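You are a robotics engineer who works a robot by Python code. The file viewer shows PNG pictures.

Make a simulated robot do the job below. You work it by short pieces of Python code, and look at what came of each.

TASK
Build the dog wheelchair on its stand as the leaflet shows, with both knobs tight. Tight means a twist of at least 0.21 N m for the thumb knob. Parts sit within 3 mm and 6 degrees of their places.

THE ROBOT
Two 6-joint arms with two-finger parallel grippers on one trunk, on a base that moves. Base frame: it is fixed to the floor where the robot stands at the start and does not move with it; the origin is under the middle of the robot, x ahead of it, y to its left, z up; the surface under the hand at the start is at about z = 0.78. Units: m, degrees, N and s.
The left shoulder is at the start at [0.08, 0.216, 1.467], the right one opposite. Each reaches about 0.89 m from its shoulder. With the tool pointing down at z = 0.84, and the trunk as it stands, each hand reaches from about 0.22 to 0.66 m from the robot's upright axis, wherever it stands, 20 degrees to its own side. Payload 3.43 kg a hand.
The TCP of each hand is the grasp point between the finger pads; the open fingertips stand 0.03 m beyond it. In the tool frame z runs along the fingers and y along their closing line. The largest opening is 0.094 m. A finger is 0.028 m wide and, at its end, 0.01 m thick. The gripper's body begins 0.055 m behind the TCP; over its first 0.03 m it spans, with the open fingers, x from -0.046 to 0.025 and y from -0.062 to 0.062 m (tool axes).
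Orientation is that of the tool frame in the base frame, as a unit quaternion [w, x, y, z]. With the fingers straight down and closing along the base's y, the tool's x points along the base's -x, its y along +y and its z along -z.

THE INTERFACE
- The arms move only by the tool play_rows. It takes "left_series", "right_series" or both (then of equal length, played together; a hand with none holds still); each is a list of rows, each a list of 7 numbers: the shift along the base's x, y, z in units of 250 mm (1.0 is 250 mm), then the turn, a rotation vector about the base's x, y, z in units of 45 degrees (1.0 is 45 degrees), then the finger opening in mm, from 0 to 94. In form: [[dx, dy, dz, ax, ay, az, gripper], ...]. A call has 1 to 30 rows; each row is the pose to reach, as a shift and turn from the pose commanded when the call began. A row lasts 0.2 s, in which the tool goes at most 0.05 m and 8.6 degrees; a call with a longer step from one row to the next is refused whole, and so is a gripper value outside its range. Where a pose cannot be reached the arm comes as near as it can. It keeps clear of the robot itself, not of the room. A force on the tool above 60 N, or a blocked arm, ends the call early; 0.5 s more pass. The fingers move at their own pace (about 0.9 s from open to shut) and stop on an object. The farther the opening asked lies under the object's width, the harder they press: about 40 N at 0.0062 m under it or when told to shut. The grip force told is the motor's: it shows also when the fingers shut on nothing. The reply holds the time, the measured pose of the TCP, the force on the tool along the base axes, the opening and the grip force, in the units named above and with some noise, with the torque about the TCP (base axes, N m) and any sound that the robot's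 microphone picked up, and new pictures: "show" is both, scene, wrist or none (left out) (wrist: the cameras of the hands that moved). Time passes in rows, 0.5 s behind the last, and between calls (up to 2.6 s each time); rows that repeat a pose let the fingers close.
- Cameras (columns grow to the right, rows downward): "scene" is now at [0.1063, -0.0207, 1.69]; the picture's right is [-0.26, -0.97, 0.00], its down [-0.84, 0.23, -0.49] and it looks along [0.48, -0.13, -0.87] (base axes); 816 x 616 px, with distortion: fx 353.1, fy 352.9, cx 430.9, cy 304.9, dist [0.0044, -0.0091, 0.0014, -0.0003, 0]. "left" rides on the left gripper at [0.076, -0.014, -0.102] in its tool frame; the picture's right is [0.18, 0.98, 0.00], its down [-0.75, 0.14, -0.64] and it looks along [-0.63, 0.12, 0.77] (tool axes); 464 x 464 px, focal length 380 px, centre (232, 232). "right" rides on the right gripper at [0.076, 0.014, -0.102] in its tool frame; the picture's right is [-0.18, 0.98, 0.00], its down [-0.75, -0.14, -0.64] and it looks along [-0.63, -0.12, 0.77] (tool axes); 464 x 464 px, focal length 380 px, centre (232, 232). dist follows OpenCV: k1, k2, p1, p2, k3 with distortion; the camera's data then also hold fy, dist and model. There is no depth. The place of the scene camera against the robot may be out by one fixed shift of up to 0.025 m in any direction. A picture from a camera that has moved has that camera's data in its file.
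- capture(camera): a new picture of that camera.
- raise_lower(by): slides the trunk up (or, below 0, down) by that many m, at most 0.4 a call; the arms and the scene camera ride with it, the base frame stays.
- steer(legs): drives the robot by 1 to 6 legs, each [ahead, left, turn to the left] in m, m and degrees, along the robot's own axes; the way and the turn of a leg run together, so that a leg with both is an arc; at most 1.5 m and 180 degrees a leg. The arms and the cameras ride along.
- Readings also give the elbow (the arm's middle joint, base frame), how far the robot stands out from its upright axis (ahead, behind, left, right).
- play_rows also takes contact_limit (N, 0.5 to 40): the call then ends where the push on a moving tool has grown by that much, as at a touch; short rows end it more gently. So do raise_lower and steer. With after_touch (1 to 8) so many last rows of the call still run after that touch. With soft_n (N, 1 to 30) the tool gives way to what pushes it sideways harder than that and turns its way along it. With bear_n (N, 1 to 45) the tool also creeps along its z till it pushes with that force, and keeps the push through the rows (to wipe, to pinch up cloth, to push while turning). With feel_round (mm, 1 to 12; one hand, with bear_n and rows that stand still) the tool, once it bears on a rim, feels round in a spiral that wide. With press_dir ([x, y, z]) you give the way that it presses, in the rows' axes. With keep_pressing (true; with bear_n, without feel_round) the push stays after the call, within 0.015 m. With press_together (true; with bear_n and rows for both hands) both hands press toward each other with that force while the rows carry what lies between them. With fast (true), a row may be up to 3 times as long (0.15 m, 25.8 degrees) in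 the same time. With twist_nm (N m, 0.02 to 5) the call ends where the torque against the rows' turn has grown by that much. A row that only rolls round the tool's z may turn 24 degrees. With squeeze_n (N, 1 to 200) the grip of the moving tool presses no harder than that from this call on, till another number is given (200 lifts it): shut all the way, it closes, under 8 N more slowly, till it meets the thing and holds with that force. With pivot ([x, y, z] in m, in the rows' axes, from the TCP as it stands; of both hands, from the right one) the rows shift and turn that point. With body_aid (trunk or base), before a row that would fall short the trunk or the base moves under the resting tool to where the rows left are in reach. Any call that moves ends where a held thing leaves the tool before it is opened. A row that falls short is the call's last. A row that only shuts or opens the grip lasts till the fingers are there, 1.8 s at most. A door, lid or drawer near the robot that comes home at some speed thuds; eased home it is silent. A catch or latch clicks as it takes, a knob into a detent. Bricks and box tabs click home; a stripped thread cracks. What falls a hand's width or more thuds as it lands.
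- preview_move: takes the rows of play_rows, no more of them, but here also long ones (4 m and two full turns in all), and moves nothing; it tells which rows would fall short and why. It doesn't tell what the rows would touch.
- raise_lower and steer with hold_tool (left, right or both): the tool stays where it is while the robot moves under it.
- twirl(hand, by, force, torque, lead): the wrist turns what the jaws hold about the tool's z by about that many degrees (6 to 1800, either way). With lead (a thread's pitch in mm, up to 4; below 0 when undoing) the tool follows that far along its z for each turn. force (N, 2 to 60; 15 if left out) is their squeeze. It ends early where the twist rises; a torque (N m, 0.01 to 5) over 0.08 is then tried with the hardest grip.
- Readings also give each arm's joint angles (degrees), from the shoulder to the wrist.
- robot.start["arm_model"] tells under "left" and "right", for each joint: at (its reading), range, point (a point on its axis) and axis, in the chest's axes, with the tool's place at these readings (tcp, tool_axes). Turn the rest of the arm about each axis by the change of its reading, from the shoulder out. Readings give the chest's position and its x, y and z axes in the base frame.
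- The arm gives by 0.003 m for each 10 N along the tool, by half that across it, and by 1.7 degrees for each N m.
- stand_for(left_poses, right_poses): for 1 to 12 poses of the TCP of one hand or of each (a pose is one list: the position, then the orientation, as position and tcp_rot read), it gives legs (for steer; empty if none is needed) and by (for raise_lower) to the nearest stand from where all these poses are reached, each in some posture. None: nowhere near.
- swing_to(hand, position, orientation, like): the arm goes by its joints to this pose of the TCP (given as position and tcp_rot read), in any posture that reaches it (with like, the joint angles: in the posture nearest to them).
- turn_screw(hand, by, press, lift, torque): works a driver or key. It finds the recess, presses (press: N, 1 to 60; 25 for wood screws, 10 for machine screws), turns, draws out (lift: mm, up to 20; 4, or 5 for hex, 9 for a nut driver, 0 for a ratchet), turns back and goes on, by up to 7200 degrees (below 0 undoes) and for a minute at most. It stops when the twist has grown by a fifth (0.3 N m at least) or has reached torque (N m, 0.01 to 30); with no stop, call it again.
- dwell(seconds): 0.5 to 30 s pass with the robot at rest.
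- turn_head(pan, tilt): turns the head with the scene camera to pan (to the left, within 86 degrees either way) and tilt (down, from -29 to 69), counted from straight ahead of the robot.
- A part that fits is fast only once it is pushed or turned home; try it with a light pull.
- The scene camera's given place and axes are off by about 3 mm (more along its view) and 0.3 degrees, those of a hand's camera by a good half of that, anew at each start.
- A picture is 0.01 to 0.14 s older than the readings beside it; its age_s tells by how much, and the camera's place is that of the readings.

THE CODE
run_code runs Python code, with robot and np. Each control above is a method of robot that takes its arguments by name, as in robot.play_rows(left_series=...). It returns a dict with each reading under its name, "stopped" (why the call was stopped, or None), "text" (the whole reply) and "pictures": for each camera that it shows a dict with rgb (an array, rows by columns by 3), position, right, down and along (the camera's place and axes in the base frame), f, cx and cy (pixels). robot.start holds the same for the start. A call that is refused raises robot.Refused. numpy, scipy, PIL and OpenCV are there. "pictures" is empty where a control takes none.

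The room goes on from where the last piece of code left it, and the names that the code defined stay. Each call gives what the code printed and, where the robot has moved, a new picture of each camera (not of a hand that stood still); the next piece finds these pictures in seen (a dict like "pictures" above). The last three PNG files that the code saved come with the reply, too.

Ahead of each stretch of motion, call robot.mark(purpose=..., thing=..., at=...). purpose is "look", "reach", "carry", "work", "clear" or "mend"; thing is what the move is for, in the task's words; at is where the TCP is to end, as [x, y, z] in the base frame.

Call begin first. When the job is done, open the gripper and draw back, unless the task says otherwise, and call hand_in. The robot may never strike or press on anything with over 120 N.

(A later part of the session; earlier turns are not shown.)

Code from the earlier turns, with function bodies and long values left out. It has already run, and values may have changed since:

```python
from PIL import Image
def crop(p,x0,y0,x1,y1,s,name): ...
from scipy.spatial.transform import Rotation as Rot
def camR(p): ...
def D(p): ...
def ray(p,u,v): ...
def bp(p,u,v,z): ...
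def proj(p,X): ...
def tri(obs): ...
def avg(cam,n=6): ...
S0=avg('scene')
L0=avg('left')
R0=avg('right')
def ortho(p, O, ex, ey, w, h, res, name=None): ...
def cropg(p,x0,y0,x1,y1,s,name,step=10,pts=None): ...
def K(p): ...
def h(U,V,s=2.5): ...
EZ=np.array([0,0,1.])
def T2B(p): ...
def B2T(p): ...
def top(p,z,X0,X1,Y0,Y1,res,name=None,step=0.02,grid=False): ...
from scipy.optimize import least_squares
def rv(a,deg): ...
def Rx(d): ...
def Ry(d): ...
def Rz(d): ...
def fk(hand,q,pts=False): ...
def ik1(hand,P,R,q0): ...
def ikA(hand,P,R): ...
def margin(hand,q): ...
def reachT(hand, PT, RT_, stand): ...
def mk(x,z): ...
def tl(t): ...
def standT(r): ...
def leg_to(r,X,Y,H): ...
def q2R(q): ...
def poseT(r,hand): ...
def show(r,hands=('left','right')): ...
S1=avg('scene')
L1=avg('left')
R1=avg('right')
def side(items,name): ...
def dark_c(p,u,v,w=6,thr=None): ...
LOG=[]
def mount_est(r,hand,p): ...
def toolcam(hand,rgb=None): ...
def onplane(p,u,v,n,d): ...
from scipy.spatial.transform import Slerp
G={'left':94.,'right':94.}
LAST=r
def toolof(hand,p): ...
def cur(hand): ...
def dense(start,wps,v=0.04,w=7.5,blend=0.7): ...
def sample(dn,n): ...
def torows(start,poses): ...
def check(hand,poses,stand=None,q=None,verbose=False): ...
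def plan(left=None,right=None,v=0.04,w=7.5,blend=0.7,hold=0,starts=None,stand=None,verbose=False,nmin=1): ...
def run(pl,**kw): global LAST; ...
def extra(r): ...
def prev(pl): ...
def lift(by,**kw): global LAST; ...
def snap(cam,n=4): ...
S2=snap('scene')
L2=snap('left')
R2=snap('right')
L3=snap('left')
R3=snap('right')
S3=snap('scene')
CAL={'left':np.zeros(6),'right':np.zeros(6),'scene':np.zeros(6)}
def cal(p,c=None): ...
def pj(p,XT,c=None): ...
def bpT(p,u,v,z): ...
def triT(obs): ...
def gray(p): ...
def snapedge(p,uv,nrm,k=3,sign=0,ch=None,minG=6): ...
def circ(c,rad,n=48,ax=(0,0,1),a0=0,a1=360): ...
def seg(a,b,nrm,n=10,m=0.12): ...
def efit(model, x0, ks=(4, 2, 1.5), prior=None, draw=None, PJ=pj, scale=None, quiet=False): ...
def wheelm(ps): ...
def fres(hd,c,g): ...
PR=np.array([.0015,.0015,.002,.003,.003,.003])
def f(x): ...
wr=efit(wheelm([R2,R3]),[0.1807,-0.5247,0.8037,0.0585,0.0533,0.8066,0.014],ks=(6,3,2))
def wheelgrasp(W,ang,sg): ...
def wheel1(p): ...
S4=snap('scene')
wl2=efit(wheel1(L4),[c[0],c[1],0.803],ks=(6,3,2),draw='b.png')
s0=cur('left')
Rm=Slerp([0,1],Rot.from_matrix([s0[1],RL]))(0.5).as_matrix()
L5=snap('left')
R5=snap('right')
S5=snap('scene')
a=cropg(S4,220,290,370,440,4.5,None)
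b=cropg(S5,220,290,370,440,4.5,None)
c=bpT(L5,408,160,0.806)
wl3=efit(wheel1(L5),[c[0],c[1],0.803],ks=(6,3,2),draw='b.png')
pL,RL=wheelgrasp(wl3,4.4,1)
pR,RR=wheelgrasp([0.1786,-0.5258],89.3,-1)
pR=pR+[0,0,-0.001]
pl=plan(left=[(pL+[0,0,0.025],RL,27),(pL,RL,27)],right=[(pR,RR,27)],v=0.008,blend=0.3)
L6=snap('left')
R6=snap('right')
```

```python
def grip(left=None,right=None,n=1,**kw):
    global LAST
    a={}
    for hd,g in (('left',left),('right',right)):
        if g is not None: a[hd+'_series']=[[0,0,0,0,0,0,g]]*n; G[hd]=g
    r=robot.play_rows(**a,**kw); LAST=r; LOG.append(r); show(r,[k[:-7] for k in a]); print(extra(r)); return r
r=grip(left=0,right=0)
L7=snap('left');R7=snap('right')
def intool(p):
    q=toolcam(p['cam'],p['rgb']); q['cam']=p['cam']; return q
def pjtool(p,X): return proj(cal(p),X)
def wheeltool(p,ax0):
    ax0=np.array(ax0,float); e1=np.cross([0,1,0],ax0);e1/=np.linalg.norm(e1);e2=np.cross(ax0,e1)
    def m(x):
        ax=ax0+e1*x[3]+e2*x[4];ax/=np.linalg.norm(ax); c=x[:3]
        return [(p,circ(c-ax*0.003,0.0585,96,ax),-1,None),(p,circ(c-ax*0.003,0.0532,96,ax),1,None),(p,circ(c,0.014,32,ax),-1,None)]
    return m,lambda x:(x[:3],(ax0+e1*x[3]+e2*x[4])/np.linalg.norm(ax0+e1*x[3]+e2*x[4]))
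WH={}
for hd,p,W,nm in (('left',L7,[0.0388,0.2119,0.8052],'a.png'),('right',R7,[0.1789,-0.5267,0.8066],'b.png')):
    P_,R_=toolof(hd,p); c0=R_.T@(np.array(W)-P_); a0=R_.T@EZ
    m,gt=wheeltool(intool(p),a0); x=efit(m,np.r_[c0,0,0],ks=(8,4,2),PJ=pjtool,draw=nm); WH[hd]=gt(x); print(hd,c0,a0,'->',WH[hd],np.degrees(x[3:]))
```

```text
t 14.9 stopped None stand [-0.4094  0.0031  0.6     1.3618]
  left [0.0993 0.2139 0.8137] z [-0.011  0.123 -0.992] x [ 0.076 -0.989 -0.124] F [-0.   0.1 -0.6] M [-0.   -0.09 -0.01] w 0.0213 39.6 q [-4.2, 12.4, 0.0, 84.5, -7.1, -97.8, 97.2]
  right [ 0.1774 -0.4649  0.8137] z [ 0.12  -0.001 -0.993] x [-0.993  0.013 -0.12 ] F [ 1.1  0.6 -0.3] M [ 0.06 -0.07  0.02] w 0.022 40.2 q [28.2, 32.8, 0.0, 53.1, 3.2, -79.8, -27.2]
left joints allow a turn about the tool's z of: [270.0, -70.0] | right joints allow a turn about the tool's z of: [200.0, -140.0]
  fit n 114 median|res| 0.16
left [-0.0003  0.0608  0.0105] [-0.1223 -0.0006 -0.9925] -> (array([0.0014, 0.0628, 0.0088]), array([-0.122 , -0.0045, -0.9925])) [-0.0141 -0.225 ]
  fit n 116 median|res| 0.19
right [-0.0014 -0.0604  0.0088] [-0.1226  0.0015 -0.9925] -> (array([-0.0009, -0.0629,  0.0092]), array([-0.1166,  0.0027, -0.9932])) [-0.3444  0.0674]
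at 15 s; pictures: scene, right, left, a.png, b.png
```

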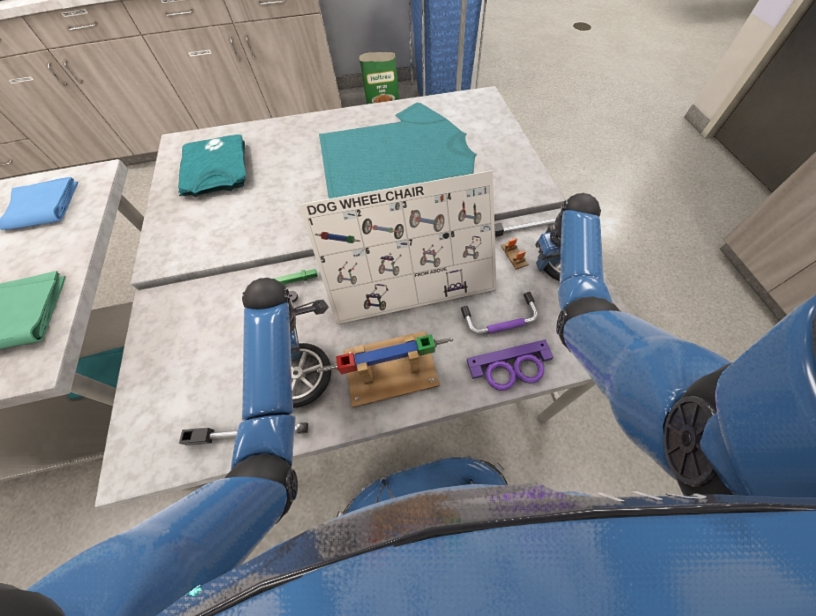

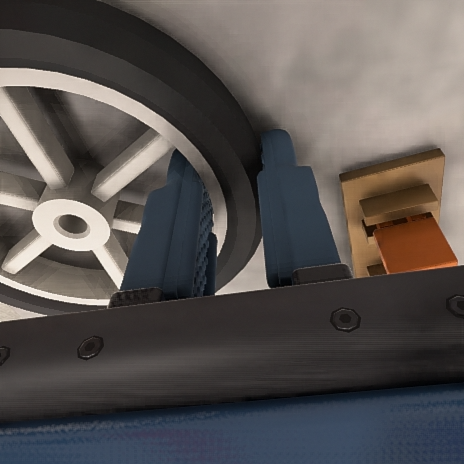

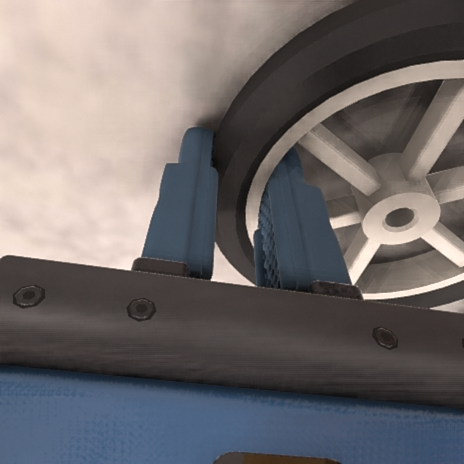

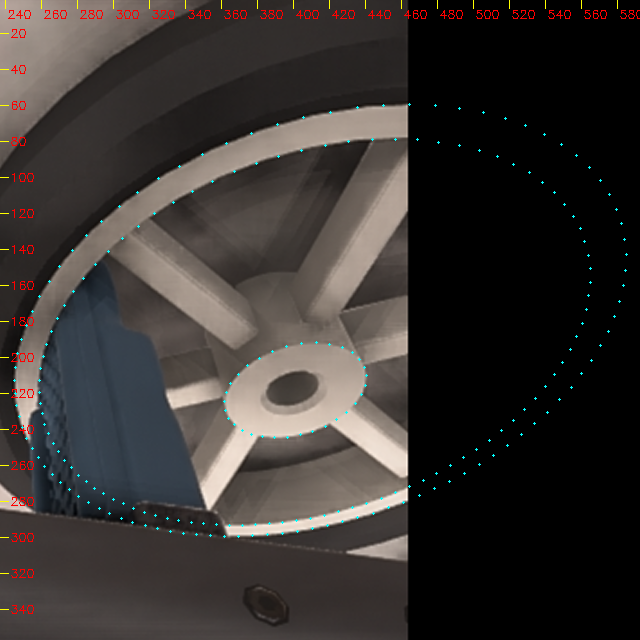

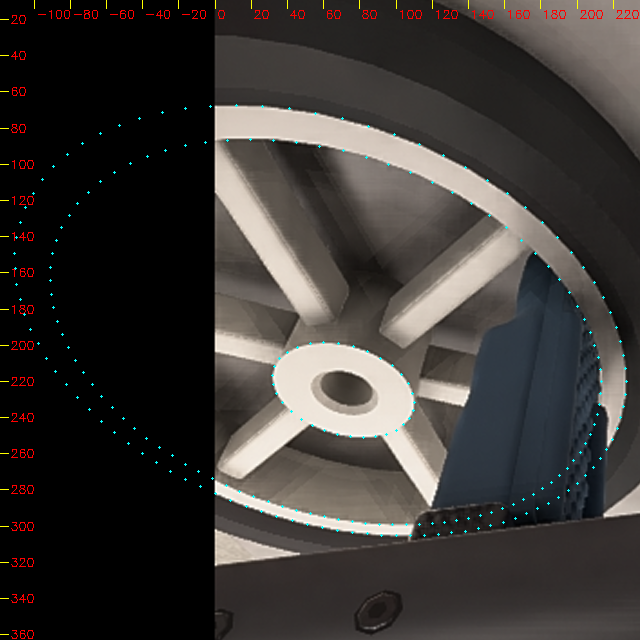

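```python
def bright_c(p,u,v,w=3):
    q=dict(rgb=255-p['rgb']); return dark_c(q,u,v,w)
def redc(p,u,v,w,ch):
    g=p['rgb'][...,ch]; return dark_c(dict(rgb=np.dstack([g,g,g])),u,v,w)
def rc(fn,p,u,v,*a):
    for i in range(2): u,v=fn(p,u,v,*a)
    return (p,u,v)
def at(p,X): return pj(p,X)[0]
OBS={}
OBS['Lwheel']=[rc(dark_c,S2,287.8,366.3,3),rc(dark_c,S3,266.5,351,3),(L2,317.5,34.5),(L3,342.6,104.9),(L0,315.8,176.8)]
OBS['Rwheel']=[rc(dark_c,S0,577.5,281,2),rc(dark_c,S1,555,278,2),(R2,156,39.5),(R3,135.4,105.5)]
OBS['Lknob']=[rc(dark_c,L0,214,231,4),rc(dark_c,L1,367,94,5),rc(dark_c,S2,303.4,314.6,2),rc(dark_c,S3,290.5,295.5,2)]
OBS['sadR']=[rc(dark_c,R0,306,115,7),rc(dark_c,R1,297,62,8),rc(dark_c,S0,523,346,3),rc(dark_c,S1,531,360,3),rc(dark_c,S3,*at(S3,[-0.0435,-0.3617,0.802]),3)]
OBS['sadL']=[rc(dark_c,S0,460,340,3),rc(dark_c,S1,469,375,3),rc(dark_c,S3,*at(S3,[-0.0425,-0.1902,0.8016]),3)]
OBS['red']=[(L0,230,21.9),rc(redc,S0,356.4,303.1,5,0),rc(redc,S1,354,376.2,5,0),rc(redc,S3,344.8,360,6,0)]
OBS['green']=[rc(redc,S0,421.8,308.8,5,1),rc(redc,S1,424.8,359,5,1),rc(redc,S3,425.5,342.5,6,1)]
OBS['screw']=[(L0,201.8,52.8),(L2,68.6,33),(L3,13,97.6)]
OBS['corner']=[(L0,207.3,72.3),(L2,96.3,45),(L3,51,111.8),(S1,351.7,364.3)]
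OBS['tipL']=[(L0,292.7,60.2),(S0,334.8,304.7),(S1,328.6,385.3),(S3,316.6,369.7)]
side([(p,u,v,10) for k in ('red','green','Lknob') for p,u,v in OBS[k]][:12],'a.png')
def bundle(OBS,verbose=True):
    names=list(OBS); pics=[]
    for k in names:
        for p,u,v in OBS[k]:
            if not any(p is q for q in pics): pics.append(p)
    ix=lambda p:[i for i,q in enumerate(pics) if q is p][0]
    X0=np.array([triT(OBS[k])[0] for k in names]); n=len(names); ci={'left':0,'right':6,'scene':12}
    def f(x):
        o=[];X=x[21:21+3*n].reshape(-1,3);E=x[21+3*n:].reshape(-1,6)
        for i,k in enumerate(names):
            for p,u,v in OBS[k]: o.append((pj(p,X[i],x[ci[p['cam']]:ci[p['cam']]+6]+E[ix(p)])[0]-[u,v])/(0.25 if p['cam']=='scene' else 0.4))
        o+=[fres('left',x[:6],x[18:21]),fres('right',x[6:12],x[18:21]),x[:6]/PR,x[6:12]/PR,x[12:15]/0.012,x[15:18]/0.005,[(x[20]-0.03)/0.0005],(E/[.0008,.0008,.0008,.0012,.0012,.0012]).ravel()]
        return np.concatenate(o)
    s=least_squares(f,np.r_[CAL['left'],CAL['right'],CAL['scene'],0.0139,0.0009,0.03,X0.ravel(),np.zeros(6*len(pics))],x_scale=0.001,loss='soft_l1')
    x=s.x; C=np.linalg.pinv(s.jac.T@s.jac); sd=np.sqrt(np.diag(C)); j=0
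    print('cal',(x[:21]*1000).round(1))
    for i,k in enumerate(names):
        m=len(OBS[k]); print(k,x[21+3*i:24+3*i],'sd',(sd[21+3*i:24+3*i]*1000).round(1),'res',np.abs(s.fun[j:j+2*m]).max().round(1)); j+=2*m
    print('pic shifts',(x[21+3*n:].reshape(-1,6)[:,:3].std(0)*1000).round(2))
    return x,{k:x[21+3*i:24+3*i] for i,k in enumerate(names)}
xb,PT=bundle(OBS)
```

```text
cal [-1.6  0.6 -2.2 -2.3  1.  -0.4 -1.6  0.  -0.   0.8 -0.5 -1.4 -0.7  0.3 11.4  0.5 -0.9 -0.2 13.9  0.9 30.1]
Lwheel [0.1064 0.2736 0.8024] sd [1.4 0.9 2.5] res 30.9
Rwheel [ 0.1797 -0.5266  0.8062] sd [2.3 1.6 5. ] res 0.3
Lknob [0.2539 0.2134 0.793 ] sd [2.6 1.8 4. ] res 1.4
sadR [-0.0393 -0.3596  0.7961] sd [1.1 0.8 2.8] res 0.5
sadL [-0.0386 -0.189   0.7966] sd [1.9 1.1 5.1] res 0.4
red [0.002  0.0876 0.8818] sd [1.  0.9 3.2] res 0.7
green [-0.0001 -0.0832  0.8831] sd [2.1 0.9 4.8] res 0.5
screw [0.0571 0.0869 0.7879] sd [0.9 0.9 1.7] res 0.5
corner [0.0723 0.1015 0.785 ] sd [0.9 0.9 1.7] res 0.8
tipL [0.0023 0.1501 0.8639] sd [1.1 1.3 3.6] res 1.6
pic shifts [0.37 0.57 0.16]
at 15 s; pictures: a.png
```

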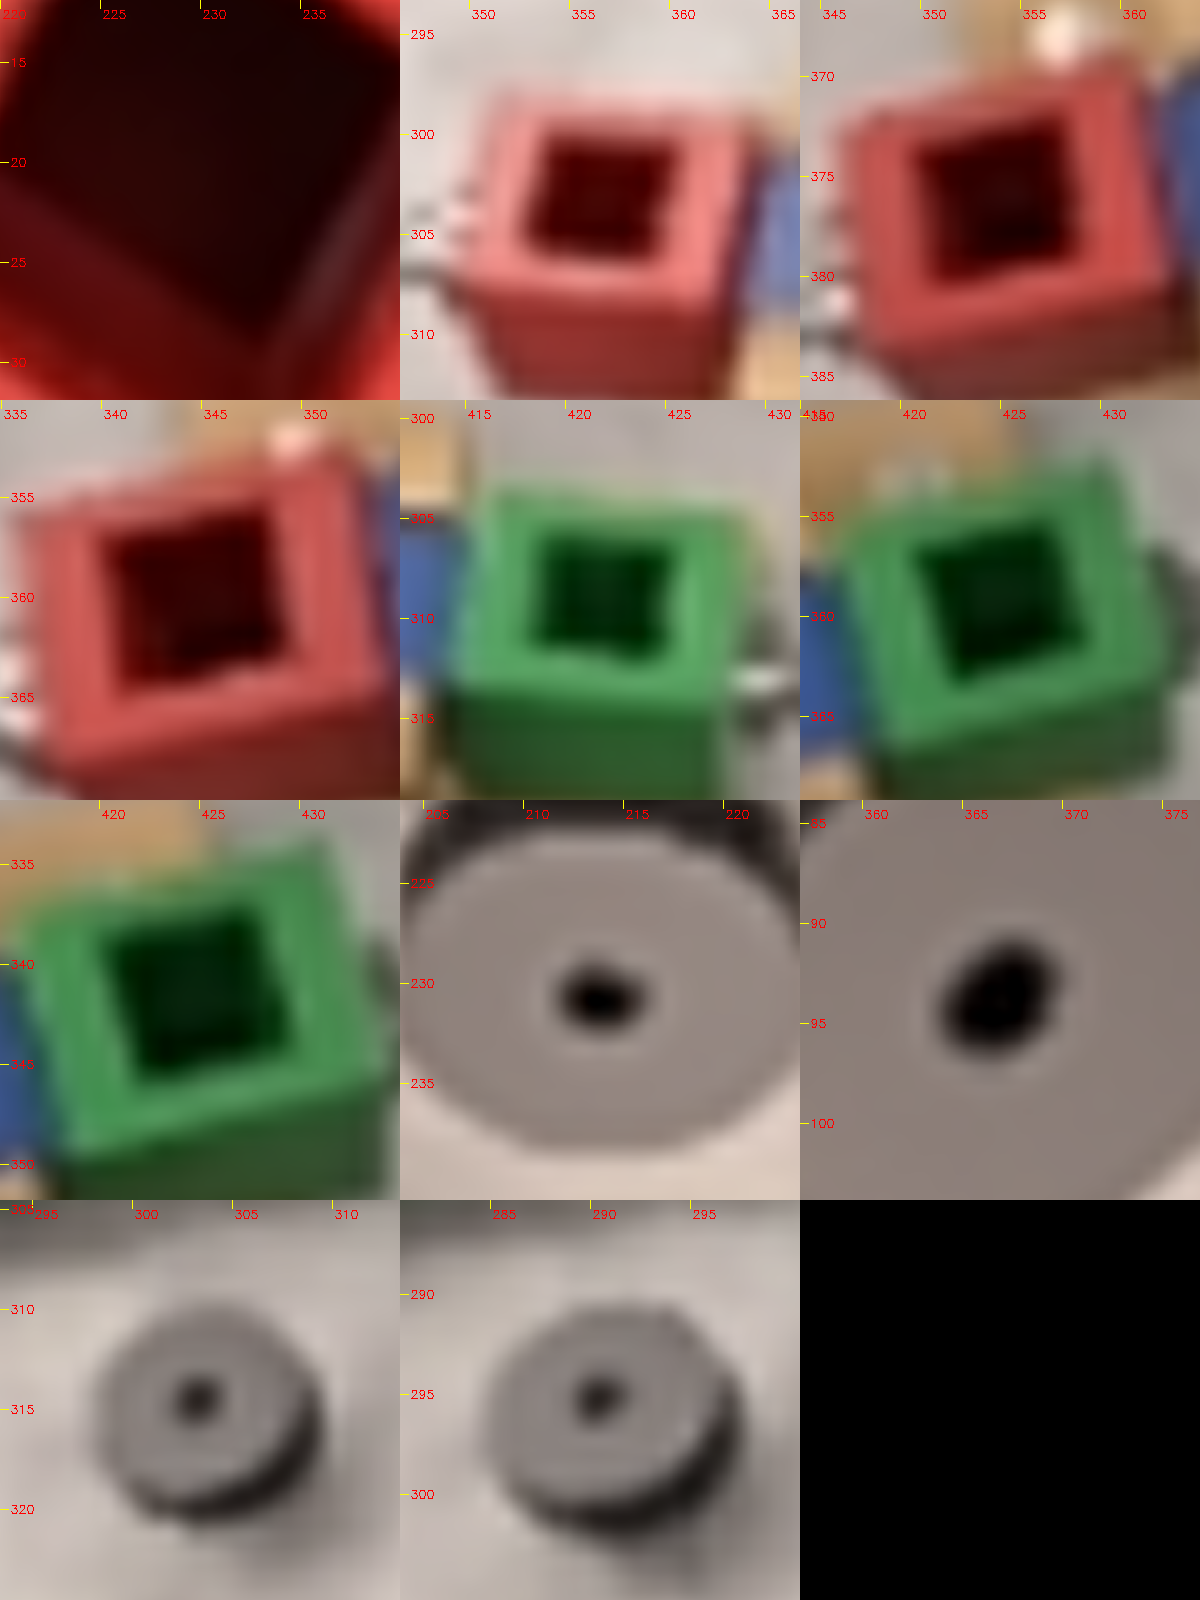

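```python
OBS['Lwheel']=[(S2,287.8,366.3),(S3,266.5,351)]+OBS['Lwheel'][2:]
xb,PT=bundle(OBS); CAL['left'],CAL['right'],CAL['scene']=xb[:6].copy(),xb[6:12].copy(),xb[12:18].copy()
AX=np.array([0.012,1,0]);AX/=np.linalg.norm(AX); AC=np.array([0.001,0.0022,0.8645]); FX=np.cross(AX,EZ)
def frame(a,b):
    a=np.array(a,float)/np.linalg.norm(a); b=np.array(b,float); b=b-a*(a@b); b/=np.linalg.norm(b); return np.stack([a,b,np.cross(a,b)],1)
def wheelR(hd,phi):
    sg=1 if hd=='left' else -1; c,a=WH[hd]; rad=FX*np.sin(np.radians(phi))+EZ*np.cos(np.radians(phi))
    return frame(sg*AX,rad)@frame(a,-c).T
def viaobj(c,wps,sub=4):
    # wps: (place of the point c of the tool, R, grip[,v]); first is the start
    out=[]
    for a,b in zip(wps[:-1],wps[1:]):
        sl=Slerp([0,1],Rot.from_matrix([a[1],b[1]]))
        for t in np.arange(1,sub+1)/sub:
            R=sl(t).as_matrix(); out.append((np.array(a[0])*(1-t)+np.array(b[0])*t-R@c,R,a[2]*(1-t)+b[2]*t)+tuple(b[3:]))
    return out
def mid(A,B,t): return Slerp([0,1],Rot.from_matrix([A,B]))(t).as_matrix()
PHI={'left':55,'right':20}; W={}
for hd in ('left','right'):
    P0,R0_=cur(hd); c=WH[hd][0]; c0=P0+R0_@c; R1_=wheelR(hd,PHI[hd])
    if hd=='left': w=[(c0,R0_,0),(c0+[0.004,0.02,0.04],R0_,0,0.025),([0.03,0.235,0.885],mid(R0_,R1_,0.3),0),([0.01,0.205,0.882],mid(R0_,R1_,0.8),0),(AC+AX*0.185,R1_,0)]
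    else: w=[(c0,R0_,0),(c0+[-0.005,0,0.045],R0_,0,0.025),([0.07,-0.46,0.905],mid(R0_,R1_,0.3),0),([0.005,-0.27,0.905],mid(R0_,R1_,0.85),0),(AC-AX*0.186+[0,0,0.009],R1_,0,0.03)]
    W[hd]=viaobj(c,w)
pl=plan(left=W['left'],right=W['right'],verbose=True); prev(pl)
for hd in pl:
    c,a=WH[hd]; lo=[]
    for p,R,g in pl[hd][1]:
        X=np.vstack([circ(p+R@(c-a*d),0.0725,72,R@a)[0] for d in (0.004,0.022)]); sg=1 if hd=='left' else -1
        lo.append((X[:,2].min().round(3),np.linalg.norm(X-(AC+sg*AX*0.148),axis=1).min().round(3)))
    print(hd,np.array(lo).T)
```

```text
cal [-1.6  0.6 -2.3 -1.9  1.2 -0.8 -1.6  0.  -0.1  0.7 -0.5 -1.4 -0.9  1.1 12.2  1.4 -0.5  0.8 13.9  0.9 30.1]
Lwheel [0.1068 0.2739 0.8015] sd [1.3 0.8 2.3] res 18.0
Rwheel [ 0.1797 -0.5267  0.8061] sd [2.2 1.6 5. ] res 0.3
Lknob [0.2525 0.2123 0.7949] sd [2.2 1.5 3.4] res 1.2
sadR [-0.0391 -0.3596  0.7959] sd [1.1 0.8 2.8] res 0.6
sadL [-0.0384 -0.1889  0.797 ] sd [1.9 1.1 5.1] res 0.4
red [0.0019 0.0871 0.8832] sd [1.  0.8 2.9] res 0.7
green [-0.0001 -0.0834  0.8837] sd [2.1 0.9 4.8] res 0.4
screw [0.0574 0.0866 0.7872] sd [0.8 0.9 1.6] res 0.5
corner [0.0726 0.1012 0.7843] sd [0.9 0.8 1.6] res 0.9
tipL [0.0021 0.1493 0.8655] sd [1.  1.2 3.3] res 2.2
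pic shifts [0.29 0.51 0.16]
    0 [0.1002 0.2183 0.8226] [ -4.  13.   0.  86.  -7. -99.  97.] elbow [-0.22  0.21  1.02]
    1 [0.1018 0.2272 0.8412] [  -3.   13.    0.   89.   -7. -102.   95.] elbow [-0.22  0.22  1.02]
    2 [0.1017 0.2332 0.8582] [  -1.   13.    0.   92.   -4. -104.   92.] elbow [-0.22  0.22  1.02]
    3 [0.0995 0.2347 0.871 ] [   2.   11.    0.   96.    2. -105.   89.] elbow [-0.22  0.23  1.01]
    4 [0.0965 0.235  0.8826] [   6.   10.    0.   99.    9. -106.   86.] elbow [-0.23  0.23  1.01]
    5 [0.0933 0.2351 0.8936] [   9.   10.    0.  101.   16. -106.   83.] elbow [-0.24  0.24  1.01]
    6 [0.0898 0.2336 0.9015] [  12.    9.    0.  102.   24. -106.   80.] elbow [-0.24  0.24  1.01]
    7 [0.0862 0.2299 0.905 ] [  15.    8.    0.  102.   31. -106.   77.] elbow [-0.25  0.24  1.01]
    8 [0.0824 0.2256 0.9069] [  17.    8.    0.  100.   38. -105.   73.] elbow [-0.25  0.25  1.01]
    9 [0.0786 0.2215 0.9087] [  19.    7.    0.   98.   45. -105.   70.] elbow [-0.25  0.25  1.01]
    10 [0.0747 0.2176 0.9104] [  21.    7.    0.   96.   51. -105.   66.] elbow [-0.26  0.25  1.01]
    11 [0.0707 0.2141 0.912 ] [  23.    7.    0.   92.   58. -106.   62.] elbow [-0.26  0.25  1.01]
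    12 [0.0667 0.2106 0.9128] [  24.    8.    0.   88.   64. -106.   58.] elbow [-0.25  0.26  1.01]
    13 [0.0629 0.2064 0.9112] [  25.    8.    0.   83.   69. -107.   54.] elbow [-0.25  0.26  1.01]
    14 [0.0593 0.2017 0.9069] [  25.   10.    0.   77.   74. -108.   48.] elbow [-0.25  0.26  1.01]
    15 [0.056  0.1973 0.9022] [  25.   11.    0.   71.   79. -110.   43.] elbow [-0.24  0.27  1.01]
    16 [0.0548 0.1957 0.9005] [  25.   12.    0.   68.   80. -111.   41.] elbow [-0.23  0.27  1.01]
 check left rows 17 min margin 4.5 max step 7.4 elbow z 1.01 unreach [] end q [  25.   12.    0.   68.   80. -111.   41.]
    0 [ 0.1763 -0.4662  0.8232] [ 29.  33.   0.  55.   3. -81. -28.] elbow [-0.13 -0.32  1.08]
    1 [ 0.1723 -0.465   0.8449] [ 29.  31.   0.  61.   4. -87. -27.] elbow [-0.13 -0.32  1.07]
    2 [ 0.1599 -0.458   0.8678] [ 30.  30.   0.  68.   6. -94. -27.] elbow [-0.14 -0.31  1.07]
    3 [ 0.1378 -0.4443  0.8895] [  31.   28.    0.   75.   11. -102.  -25.] elbow [-0.15 -0.31  1.06]
    4 [ 0.113  -0.4292  0.9106] [  33.   26.    0.   81.   17. -111.  -22.] elbow [-0.17 -0.31  1.05]
    5 [ 0.0899 -0.414   0.9298] [  36.   24.    0.   86.   24. -118.  -18.] elbow [-0.18 -0.32  1.05]
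    6 [ 0.074  -0.396   0.9427] [  37.   23.    0.   88.   31. -123.  -13.] elbow [-0.19 -0.31  1.04]
    7 [ 0.0651 -0.3752  0.9495] [  37.   21.    0.   89.   38. -125.   -8.] elbow [-0.19 -0.31  1.04]
    8 [ 0.0577 -0.3542  0.9543] [  38.   20.    0.   89.   46. -126.   -2.] elbow [-0.2  -0.31  1.03]
    9 [ 0.0504 -0.3337  0.9582] [  38.   18.    0.   89.   53. -127.    3.] elbow [-0.21 -0.3   1.03]
    10 [ 0.043  -0.3137  0.9613] [  38.   16.    0.   89.   60. -126.    8.] elbow [-0.22 -0.29  1.02]
    11 [ 0.0355 -0.294   0.9634] [  38.   14.    0.   89.   67. -125.   12.] elbow [-0.23 -0.29  1.02]
    12 [ 0.0286 -0.2739  0.9635] [  37.   11.    0.   89.   73. -124.   16.] elbow [-0.24 -0.28  1.01]
    13 [ 0.024  -0.2512  0.9584] [  36.    8.    0.   88.   78. -121.   18.] elbow [-0.25 -0.26  1.01]
    14 [ 0.022  -0.2258  0.9478] [  34.    6.    0.   86.   82. -117.   17.] elbow [-0.27 -0.25  1.01]
    15 [ 0.0206 -0.202   0.9367] [  31.    4.    0.   83.   84. -114.   16.] elbow [-0.27 -0.24  1.  ]
    16 [ 0.0202 -0.1933  0.9326] [  30.    3.    0.   82.   86. -113.   16.] elbow [-0.28 -0.24  1.  ]
 check right rows 17 min margin -11.7 max step 8.7 elbow z 1.00 unreach [] end q [  30.    3.    0.   82.   86. -113.   16.]
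right hand would fall short: row 6, 7, 8, 9, 10, 11, 12, 13, 14, 15, 16, 17 (row 6: joint 5 at its end (1 is at the shoulder); short by 0.012 m and 2.0 degrees; another posture of the arm reaches the last pose; with body_aid the robot looks for a place from which the rows are in reach)
left [[0.791 0.81  0.822 0.826 0.828 0.83  0.829 0.824 0.819 0.814 0.811 0.808 0.806 0.802 0.798 0.793 0.792]
 [0.055 0.037 0.022 0.016 0.013 0.02  0.03  0.038 0.045 0.051 0.058 0.063 0.068 0.07  0.071 0.073 0.074]]
right [[0.792 0.813 0.828 0.836 0.842 0.847 0.847 0.843 0.838 0.834 0.831 0.829 0.828 0.822 0.813 0.804 0.801]
 [0.354 0.349 0.335 0.309 0.283 0.261 0.24  0.219 0.199 0.181 0.165 0.151 0.138 0.109 0.081 0.067 0.065]]
at 15 s; pictures: scene
```

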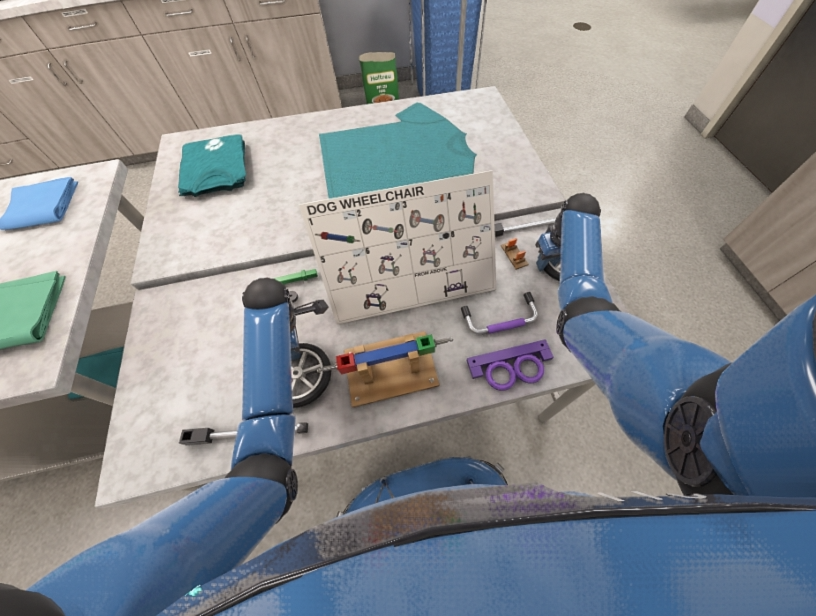

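```python
OBS['Lwheel'][0]=(S2,282.8,366.4)
xb,PT=bundle(OBS); CAL['left'],CAL['right'],CAL['scene']=xb[:6].copy(),xb[6:12].copy(),xb[12:18].copy()
def tip(R,deg,to=(1,0,0)): return rv(np.cross(R[:,2],to),deg)@R
PHI={'left':55,'right':30}
for hd in ('left','right'):
    P0,R0_=cur(hd); c=WH[hd][0]; c0=P0+R0_@c; R1_=wheelR(hd,PHI[hd])
    if hd=='left': w=[(c0,R0_,0),(c0+[0.006,0.03,0.04],R0_,0,0.025),([0.035,0.25,0.885],mid(R0_,R1_,0.3),0),([0.012,0.212,0.882],mid(R0_,R1_,0.8),0),(AC+AX*0.185,R1_,0)]
    else: w=[(c0,R0_,0),(c0+[-0.005,0,0.045],R0_,0,0.025),([0.07,-0.45,0.895],tip(mid(R0_,R1_,0.25),14),0),([0.02,-0.33,0.9],tip(mid(R0_,R1_,0.55),18),0),([0.005,-0.235,0.895],tip(mid(R0_,R1_,0.85),7),0),(AC-AX*0.186+[0,0,0.009],R1_,0,0.03)]
    W[hd]=viaobj(c,w)
pl=plan(left=W['left'],right=W['right']); prev(pl)
for hd in pl:
    c,a=WH[hd]; lo=[]
    for p,R,g in pl[hd][1]:
        X=np.vstack([circ(p+R@(c-a*d),0.0725,72,R@a)[0] for d in (0.004,0.022)]); sg=1 if hd=='left' else -1
        lo.append((X[:,2].min().round(3),np.linalg.norm(X-(AC+sg*AX*0.148),axis=1).min().round(3)))
    print(hd,np.array(lo).T)
```

```text
cal [-1.6  0.7 -2.3 -1.5  0.9 -0.8 -1.6  0.  -0.1  0.6 -0.5 -1.3 -0.9  1.6 12.6  2.  -0.2  0.6 13.9  0.9 30.1]
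Lwheel [0.1071 0.2741 0.8009] sd [1.3 0.8 2.3] res 0.4
Rwheel [ 0.1796 -0.5266  0.8062] sd [2.2 1.6 4.9] res 0.3
Lknob [0.2519 0.2115 0.7958] sd [2.  1.4 3.2] res 0.5
sadR [-0.0391 -0.3595  0.7959] sd [1.1 0.8 2.8] res 0.6
sadL [-0.0383 -0.189   0.7969] sd [1.9 1.1 5.1] res 0.4
red [0.0019 0.0869 0.883 ] sd [1.  0.8 2.9] res 0.7
green [-0.0001 -0.0835  0.8835] sd [2.1 0.9 4.7] res 0.4
screw [0.0574 0.0864 0.7868] sd [0.8 0.9 1.6] res 0.5
corner [0.0727 0.1011 0.7839] sd [0.8 0.8 1.6] res 1.0
tipL [0.0022 0.1492 0.8653] sd [1.  1.2 3.3] res 2.2
pic shifts [0.23 0.5  0.15]
 check left rows 17 min margin 4.5 max step 7.5 elbow z 1.01 unreach [] end q [  25.   12.    0.   68.   80. -111.   41.]
 check right rows 17 min margin 0.1 max step 10.5 elbow z 1.00 unreach [] end q [  30.    5.    0.   80.   84. -112.   25.]
every row is in reach
left [[0.791 0.808 0.821 0.826 0.828 0.829 0.829 0.825 0.819 0.815 0.811 0.808 0.806 0.803 0.798 0.793 0.792]
 [0.055 0.04  0.031 0.028 0.027 0.03  0.038 0.043 0.048 0.053 0.059 0.064 0.069 0.071 0.071 0.073 0.074]]
right [[0.792 0.813 0.828 0.835 0.839 0.842 0.84  0.836 0.833 0.83  0.826 0.823 0.821 0.818 0.811 0.804 0.801]
 [0.354 0.348 0.331 0.3   0.268 0.239 0.211 0.185 0.161 0.142 0.127 0.117 0.108 0.096 0.078 0.067 0.065]]
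at 15 s; pictures: scene
```

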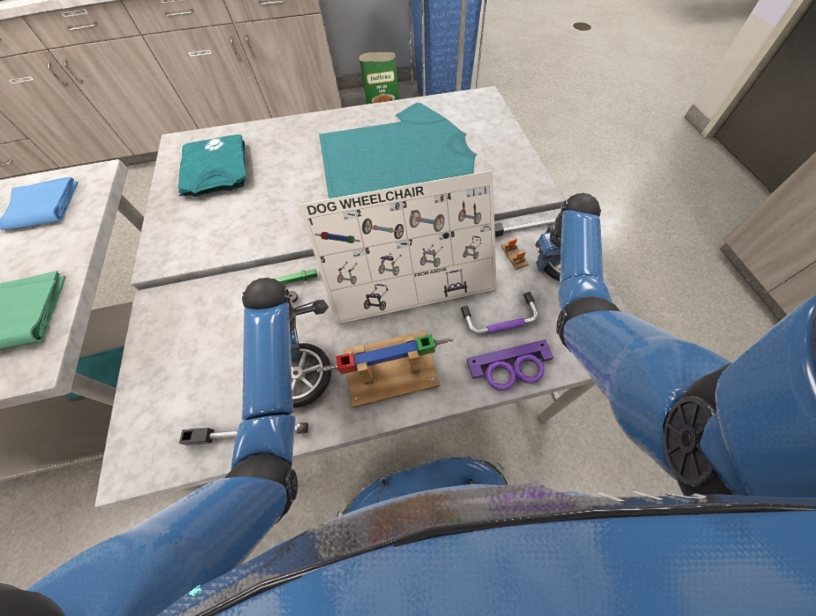

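```python
hd='right';P0,R0_=cur(hd); c=WH[hd][0]; c0=P0+R0_@c; R1_=wheelR(hd,PHI[hd])
W[hd]=viaobj(c,[(c0,R0_,0),(c0+[-0.005,0,0.045],R0_,0,0.025),([0.07,-0.45,0.895],tip(mid(R0_,R1_,0.25),17),0),([0.02,-0.33,0.9],tip(mid(R0_,R1_,0.55),21),0),([0.005,-0.235,0.895],tip(mid(R0_,R1_,0.85),9),0),(AC-AX*0.186+[0,0,0.009],R1_,0,0.03)])
pl=plan(left=W['left'],right=W['right'],nmin=19)
robot.mark(purpose='carry',thing='wheels',at=list(T2B(W['left'][-1][0])))
r=run(pl)
L8=snap('left');R8=snap('right');S8=snap('scene')
for hd,p in (('left',L8),('right',R8)):
    m,gt=wheeltool(intool(p),WH[hd][1]); x=efit(m,np.r_[WH[hd][0],0,0],ks=(8,4,2),PJ=pjtool); WH[hd]=gt(x); P_,R_=toolof(hd,p); print(hd,WH[hd],np.degrees(x[3:]),'hub',P_+R_@WH[hd][0],R_@WH[hd][1])
cropg(L8,264,40,464,260,5,'a.png');cropg(R8,0,40,200,260,5,'b.png');cropg(S8,270,290,500,420,5.5,'c.png')
```

```text
check left rows 19 min margin 4.5 max step 6.6 elbow z 1.01 unreach [] end q [  25.   12.    0.   68.   80. -111.   41.]
 check right rows 19 min margin 1.9 max step 9.6 elbow z 1.00 unreach [] end q [  30.    5.    0.   80.   84. -112.   25.]
t 19.2 stopped None stand [-0.4094  0.003   0.6     1.3618]
  left [0.0546 0.1963 0.8998] z [ 0.067 -0.993 -0.099] x [-0.575 -0.119  0.809] F [-0.6 -0.9 -1.8] M [ 0.02 -0.07  0.02] w 0.0213 39.9 q [25.7, 11.5, 0.0, 67.7, 79.7, -110.8, 40.7]
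  right [ 0.0282 -0.1918  0.9246] z [ 0.112  0.992 -0.063] x [-0.845  0.129  0.519] F [ 1.   0.7 -1. ] M [-0.05 -0.07 -0.01] w 0.022 39.7 q [29.2, 4.5, 0.0, 80.5, 84.0, -111.6, 24.5]
left joints allow a turn about the tool's z of: [210.0, -130.0] | right joints allow a turn about the tool's z of: [140.0, -190.0]
  fit n 97 median|res| 0.19
left (array([0.0013, 0.0628, 0.0089]), array([-0.1195, -0.0076, -0.9928])) [-0.1454 -0.1794] hub [0.0034 0.1898 0.8618] [0.01   0.9999 0.0061]
  fit n 97 median|res| 0.22
right (array([-0.0008, -0.0629,  0.0091]), array([-0.1173,  0.0026, -0.9931])) [ 0.0382 -0.0067] hub [-0.002  -0.1832  0.8692] [-0.0138 -0.9999  0.0058]
at 19 s; pictures: scene, right, left, a.png, b.png, c.png
```

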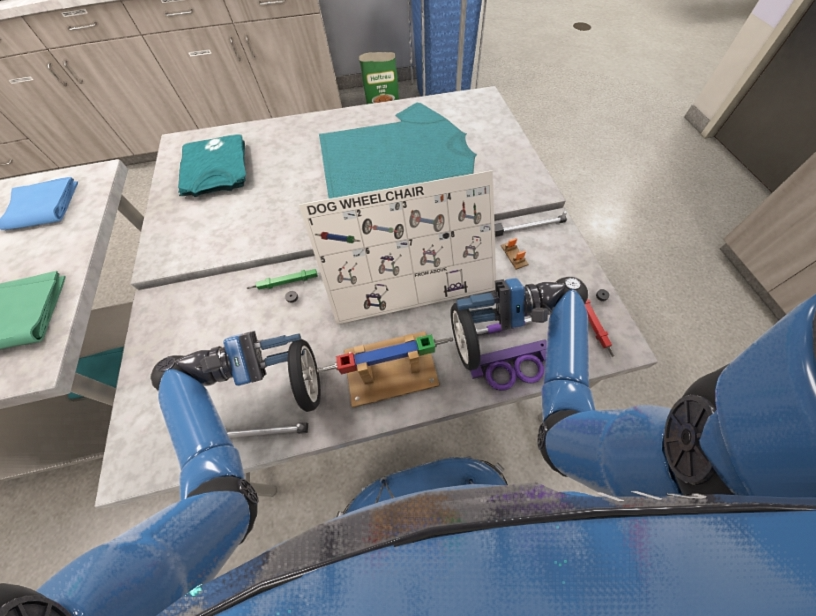

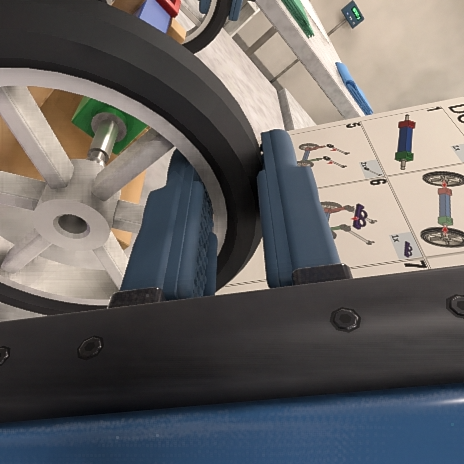

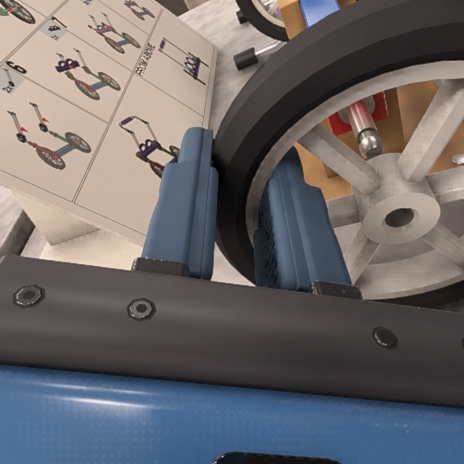

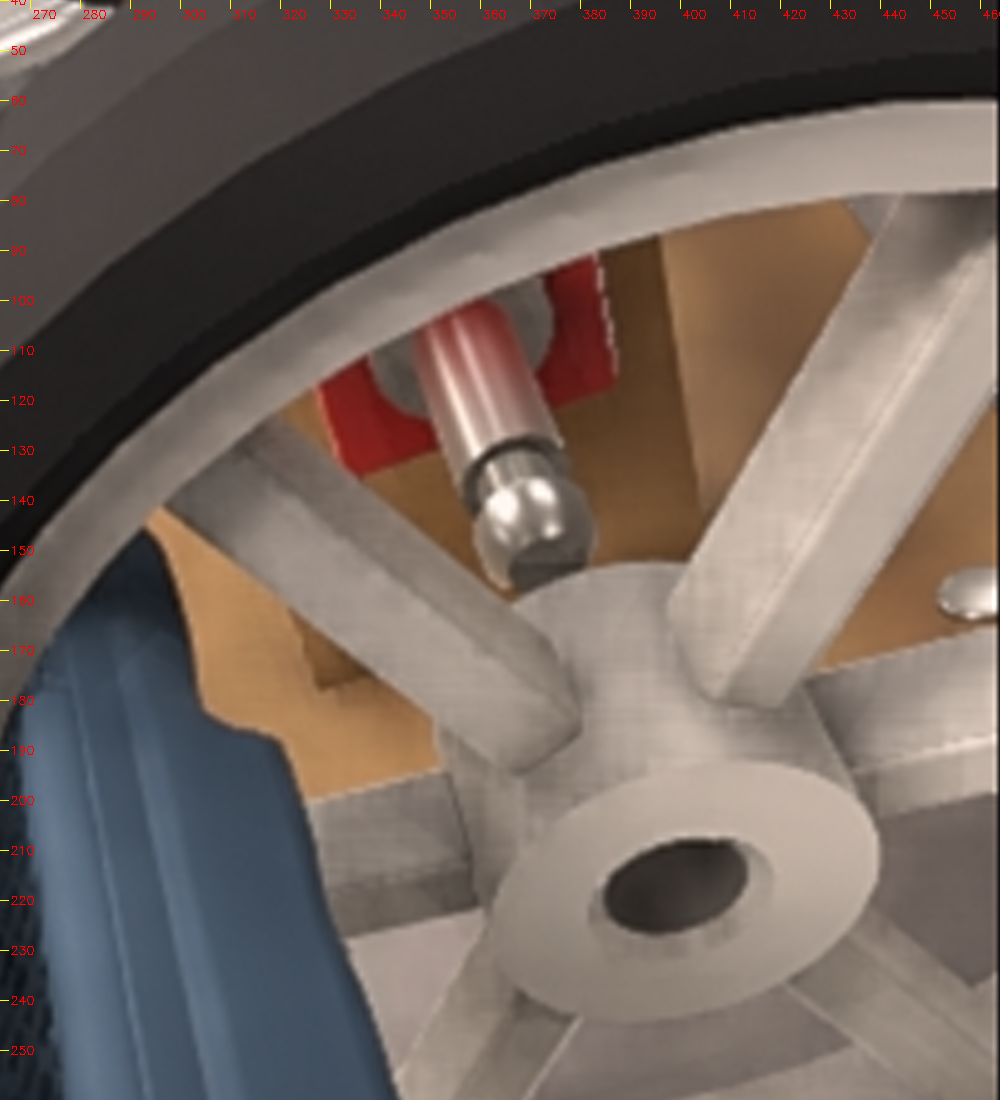

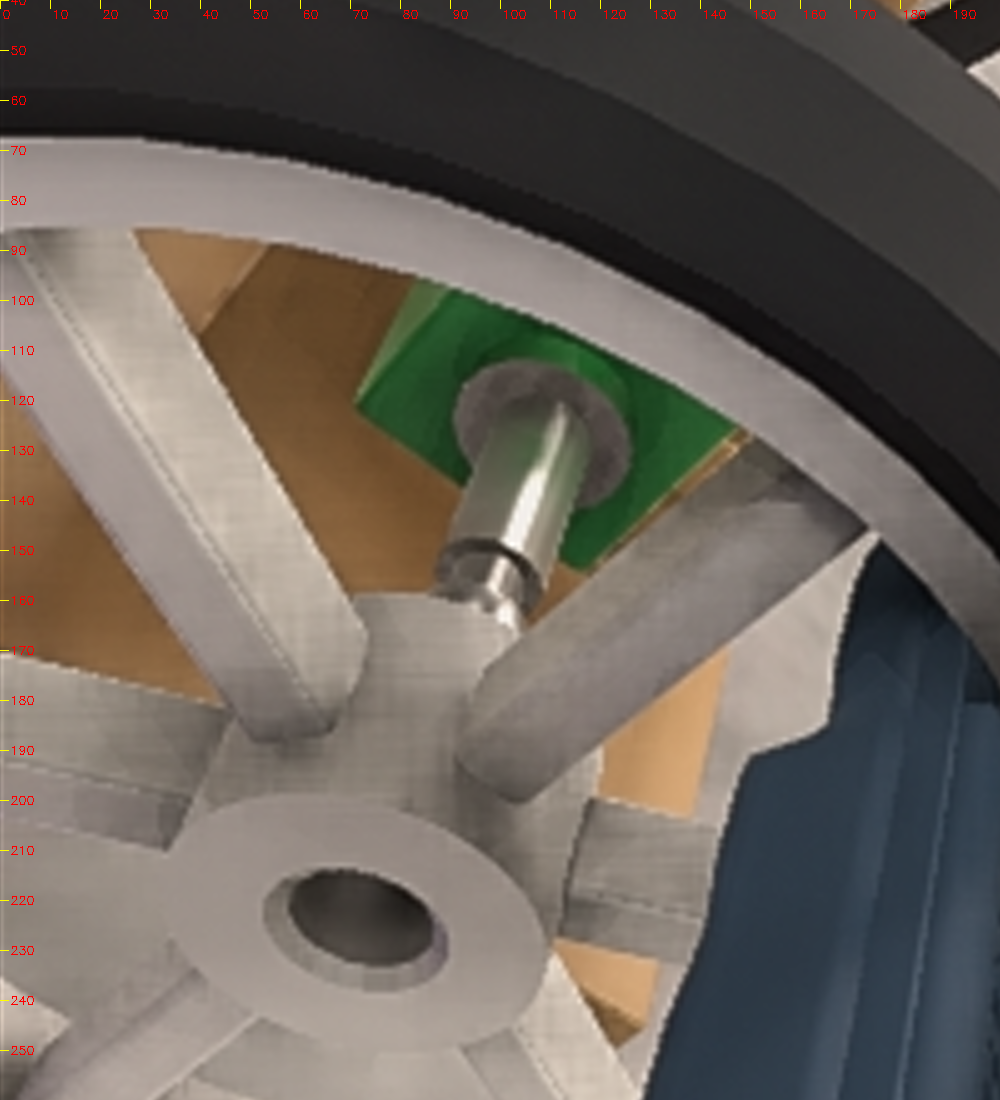

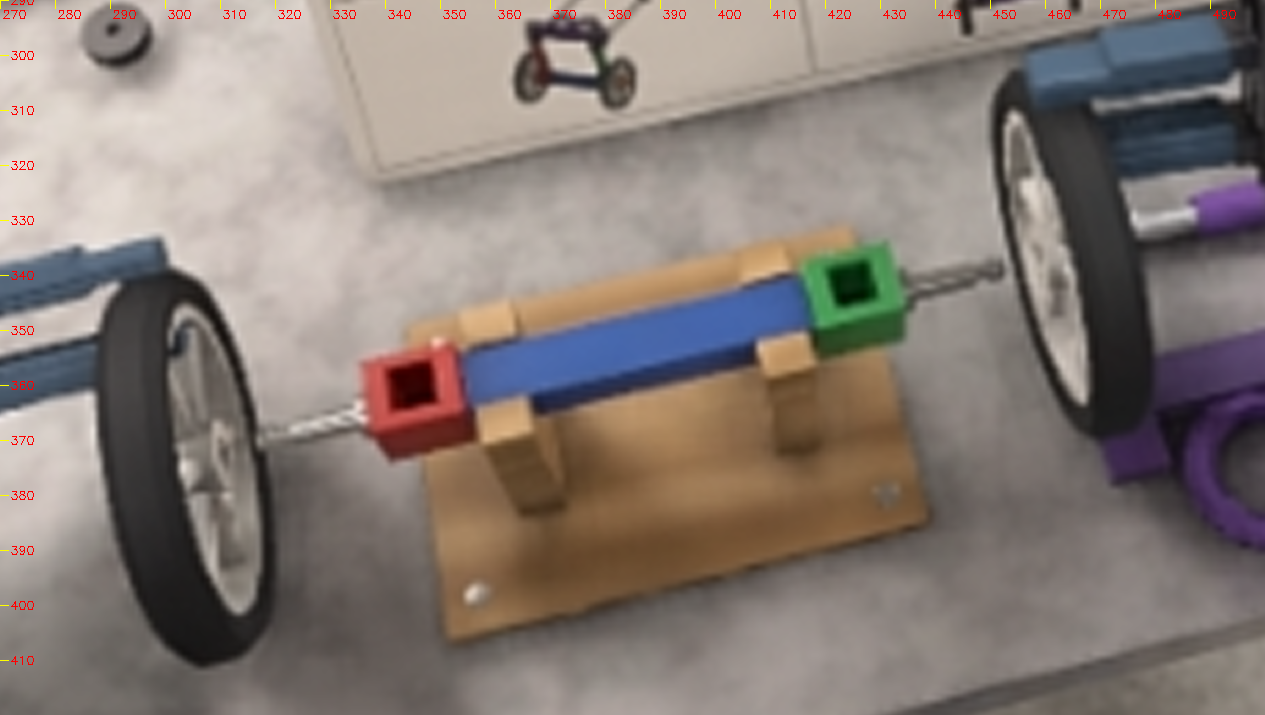

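```python
def camT(p): return B2T(cal(p)['position'])
def cyl(cp,a,b,r,n=8,m=0.1):
    a=np.array(a,float);b=np.array(b,float); d=(b-a)/np.linalg.norm(b-a); v=cp-a; v=v-d*(v@d); L=np.linalg.norm(v); v/=L; w=np.cross(d,v); out=[]
    for s in (1,-1):
        nn=v*r/L+s*w*np.sqrt(1-(r/L)**2); out.append(seg(a+nn*r,b+nn*r,nn,n,m))
    return out
def cat(l): return tuple(np.vstack([a[i] for a in l]) for i in range(3))
def shift(e,d): return (e[0]+d,e[1],e[2])
def axframe(x):
    A=np.array([x[3],1,0.]);A/=np.linalg.norm(A); return np.array(x[:3]),np.cross(A,EZ),A
def rect(c,e1,e2,h1,h2,n=6,which=(0,1,2,3),m=0.15):
    c=np.array(c,float);e1=np.array(e1,float);e2=np.array(e2,float)
    L=[seg(c+e1*h1-e2*h2,c+e1*h1+e2*h2,e1,n,m),seg(c-e1*h1-e2*h2,c-e1*h1+e2*h2,-e1,n,m),seg(c+e2*h2-e1*h1,c+e2*h2+e1*h1,e2,n,m),seg(c-e2*h2-e1*h1,c-e2*h2+e1*h1,-e2,n,m)]
    return cat([L[i] for i in which])
APICS=[L0,L8,R8,S0,S1,S3]; CP={id(p):camT(p) for p in APICS}
def axm(x):
    C,F,A=axframe(x); ys,hb,hh,zt,zb,yc,rc_,rs,yg=x[4:13]; E=x[13:].reshape(-1,3); o=[]
    for p,e in zip(APICS,E):
        cp=CP[id(p)]-e
        sides=(1,) if p['cam']=='left' else (-1,) if p['cam']=='right' else (1,-1)
        for s in sides:
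            sc=C+s*A*ys
            if p is L0 or p['cam']=='scene':
                o.append((p,shift(rect(sc+EZ*zt,F,A,hh,hh),e),1,[1,0,0] if s==1 else [0,1,0]))
                o.append((p,shift(rect(sc+EZ*zt,F,A,hb,hb,which=(0,2,3) if p is L0 else (0,)),e),0,None))
            else:
                fc=sc+s*A*hb
                o.append((p,shift(cat([seg(fc-F*hb+EZ*zb,fc+F*hb+EZ*zb,-EZ,10),seg(fc-F*hb+EZ*zb,fc-F*hb,-F),seg(fc+F*hb+EZ*zb,fc+F*hb,F)]),e),0,None))
                o.append((p,shift(circ(C+s*A*yc,rc_,36,A),e),0,None))
                g=circ(C+s*A*yg,rs,36,A); k=(g[1]@(cp-C))>0.02; o.append((p,shift(tuple(a[k] if k.sum()==14 else a[np.argsort(-(g[1]@(cp-C)))[:14]] for a in g),e),0,None))
            if p['cam']!='scene': o.append((p,shift(cat(cyl(cp,C+s*A*(yc+0.004),C+s*A*yg,rs)),e),0,None))
    return o
print(triT([(L0,279.5,52),(L8,366.5,137)]),triT([(L0,255,35),(L8,356.5,108)]),triT([(S3,433,342.5),(R8,108.5,127)]))
x0=np.r_[0.001,0.0017,0.864,0.012,0.085,0.0175,0.0093,0.019,-0.017,0.1065,0.009,0.005,0.1345,np.zeros(18)]
ims=[]
for p,(u,v,w) in ((L8,(360,125,45)),(R8,(105,135,45)),(L0,(250,40,55))):
    U=np.vstack([pj(p,m[1][0]) for m in axm(x0) if m[0] is p]); ims.append(cropg(p,u-w,v-w,u+w,v+w,450/(2*w),None,pts=U))
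Image.fromarray(np.hstack([i[:449,:449] for i in ims])).save('a.png')
```

```text
(array([0.0033, 0.1358, 0.8634]), [[-0.2, 0.2], [0.4, -0.1]]) (array([0.0028, 0.1109, 0.8645]), [[-0.0, 0.0], [0.1, -0.0]]) (array([ 0.0022, -0.1022,  0.8617]), [[0.1, 0.4], [1.6, 0.6]])
at 19 s; pictures: a.png
```

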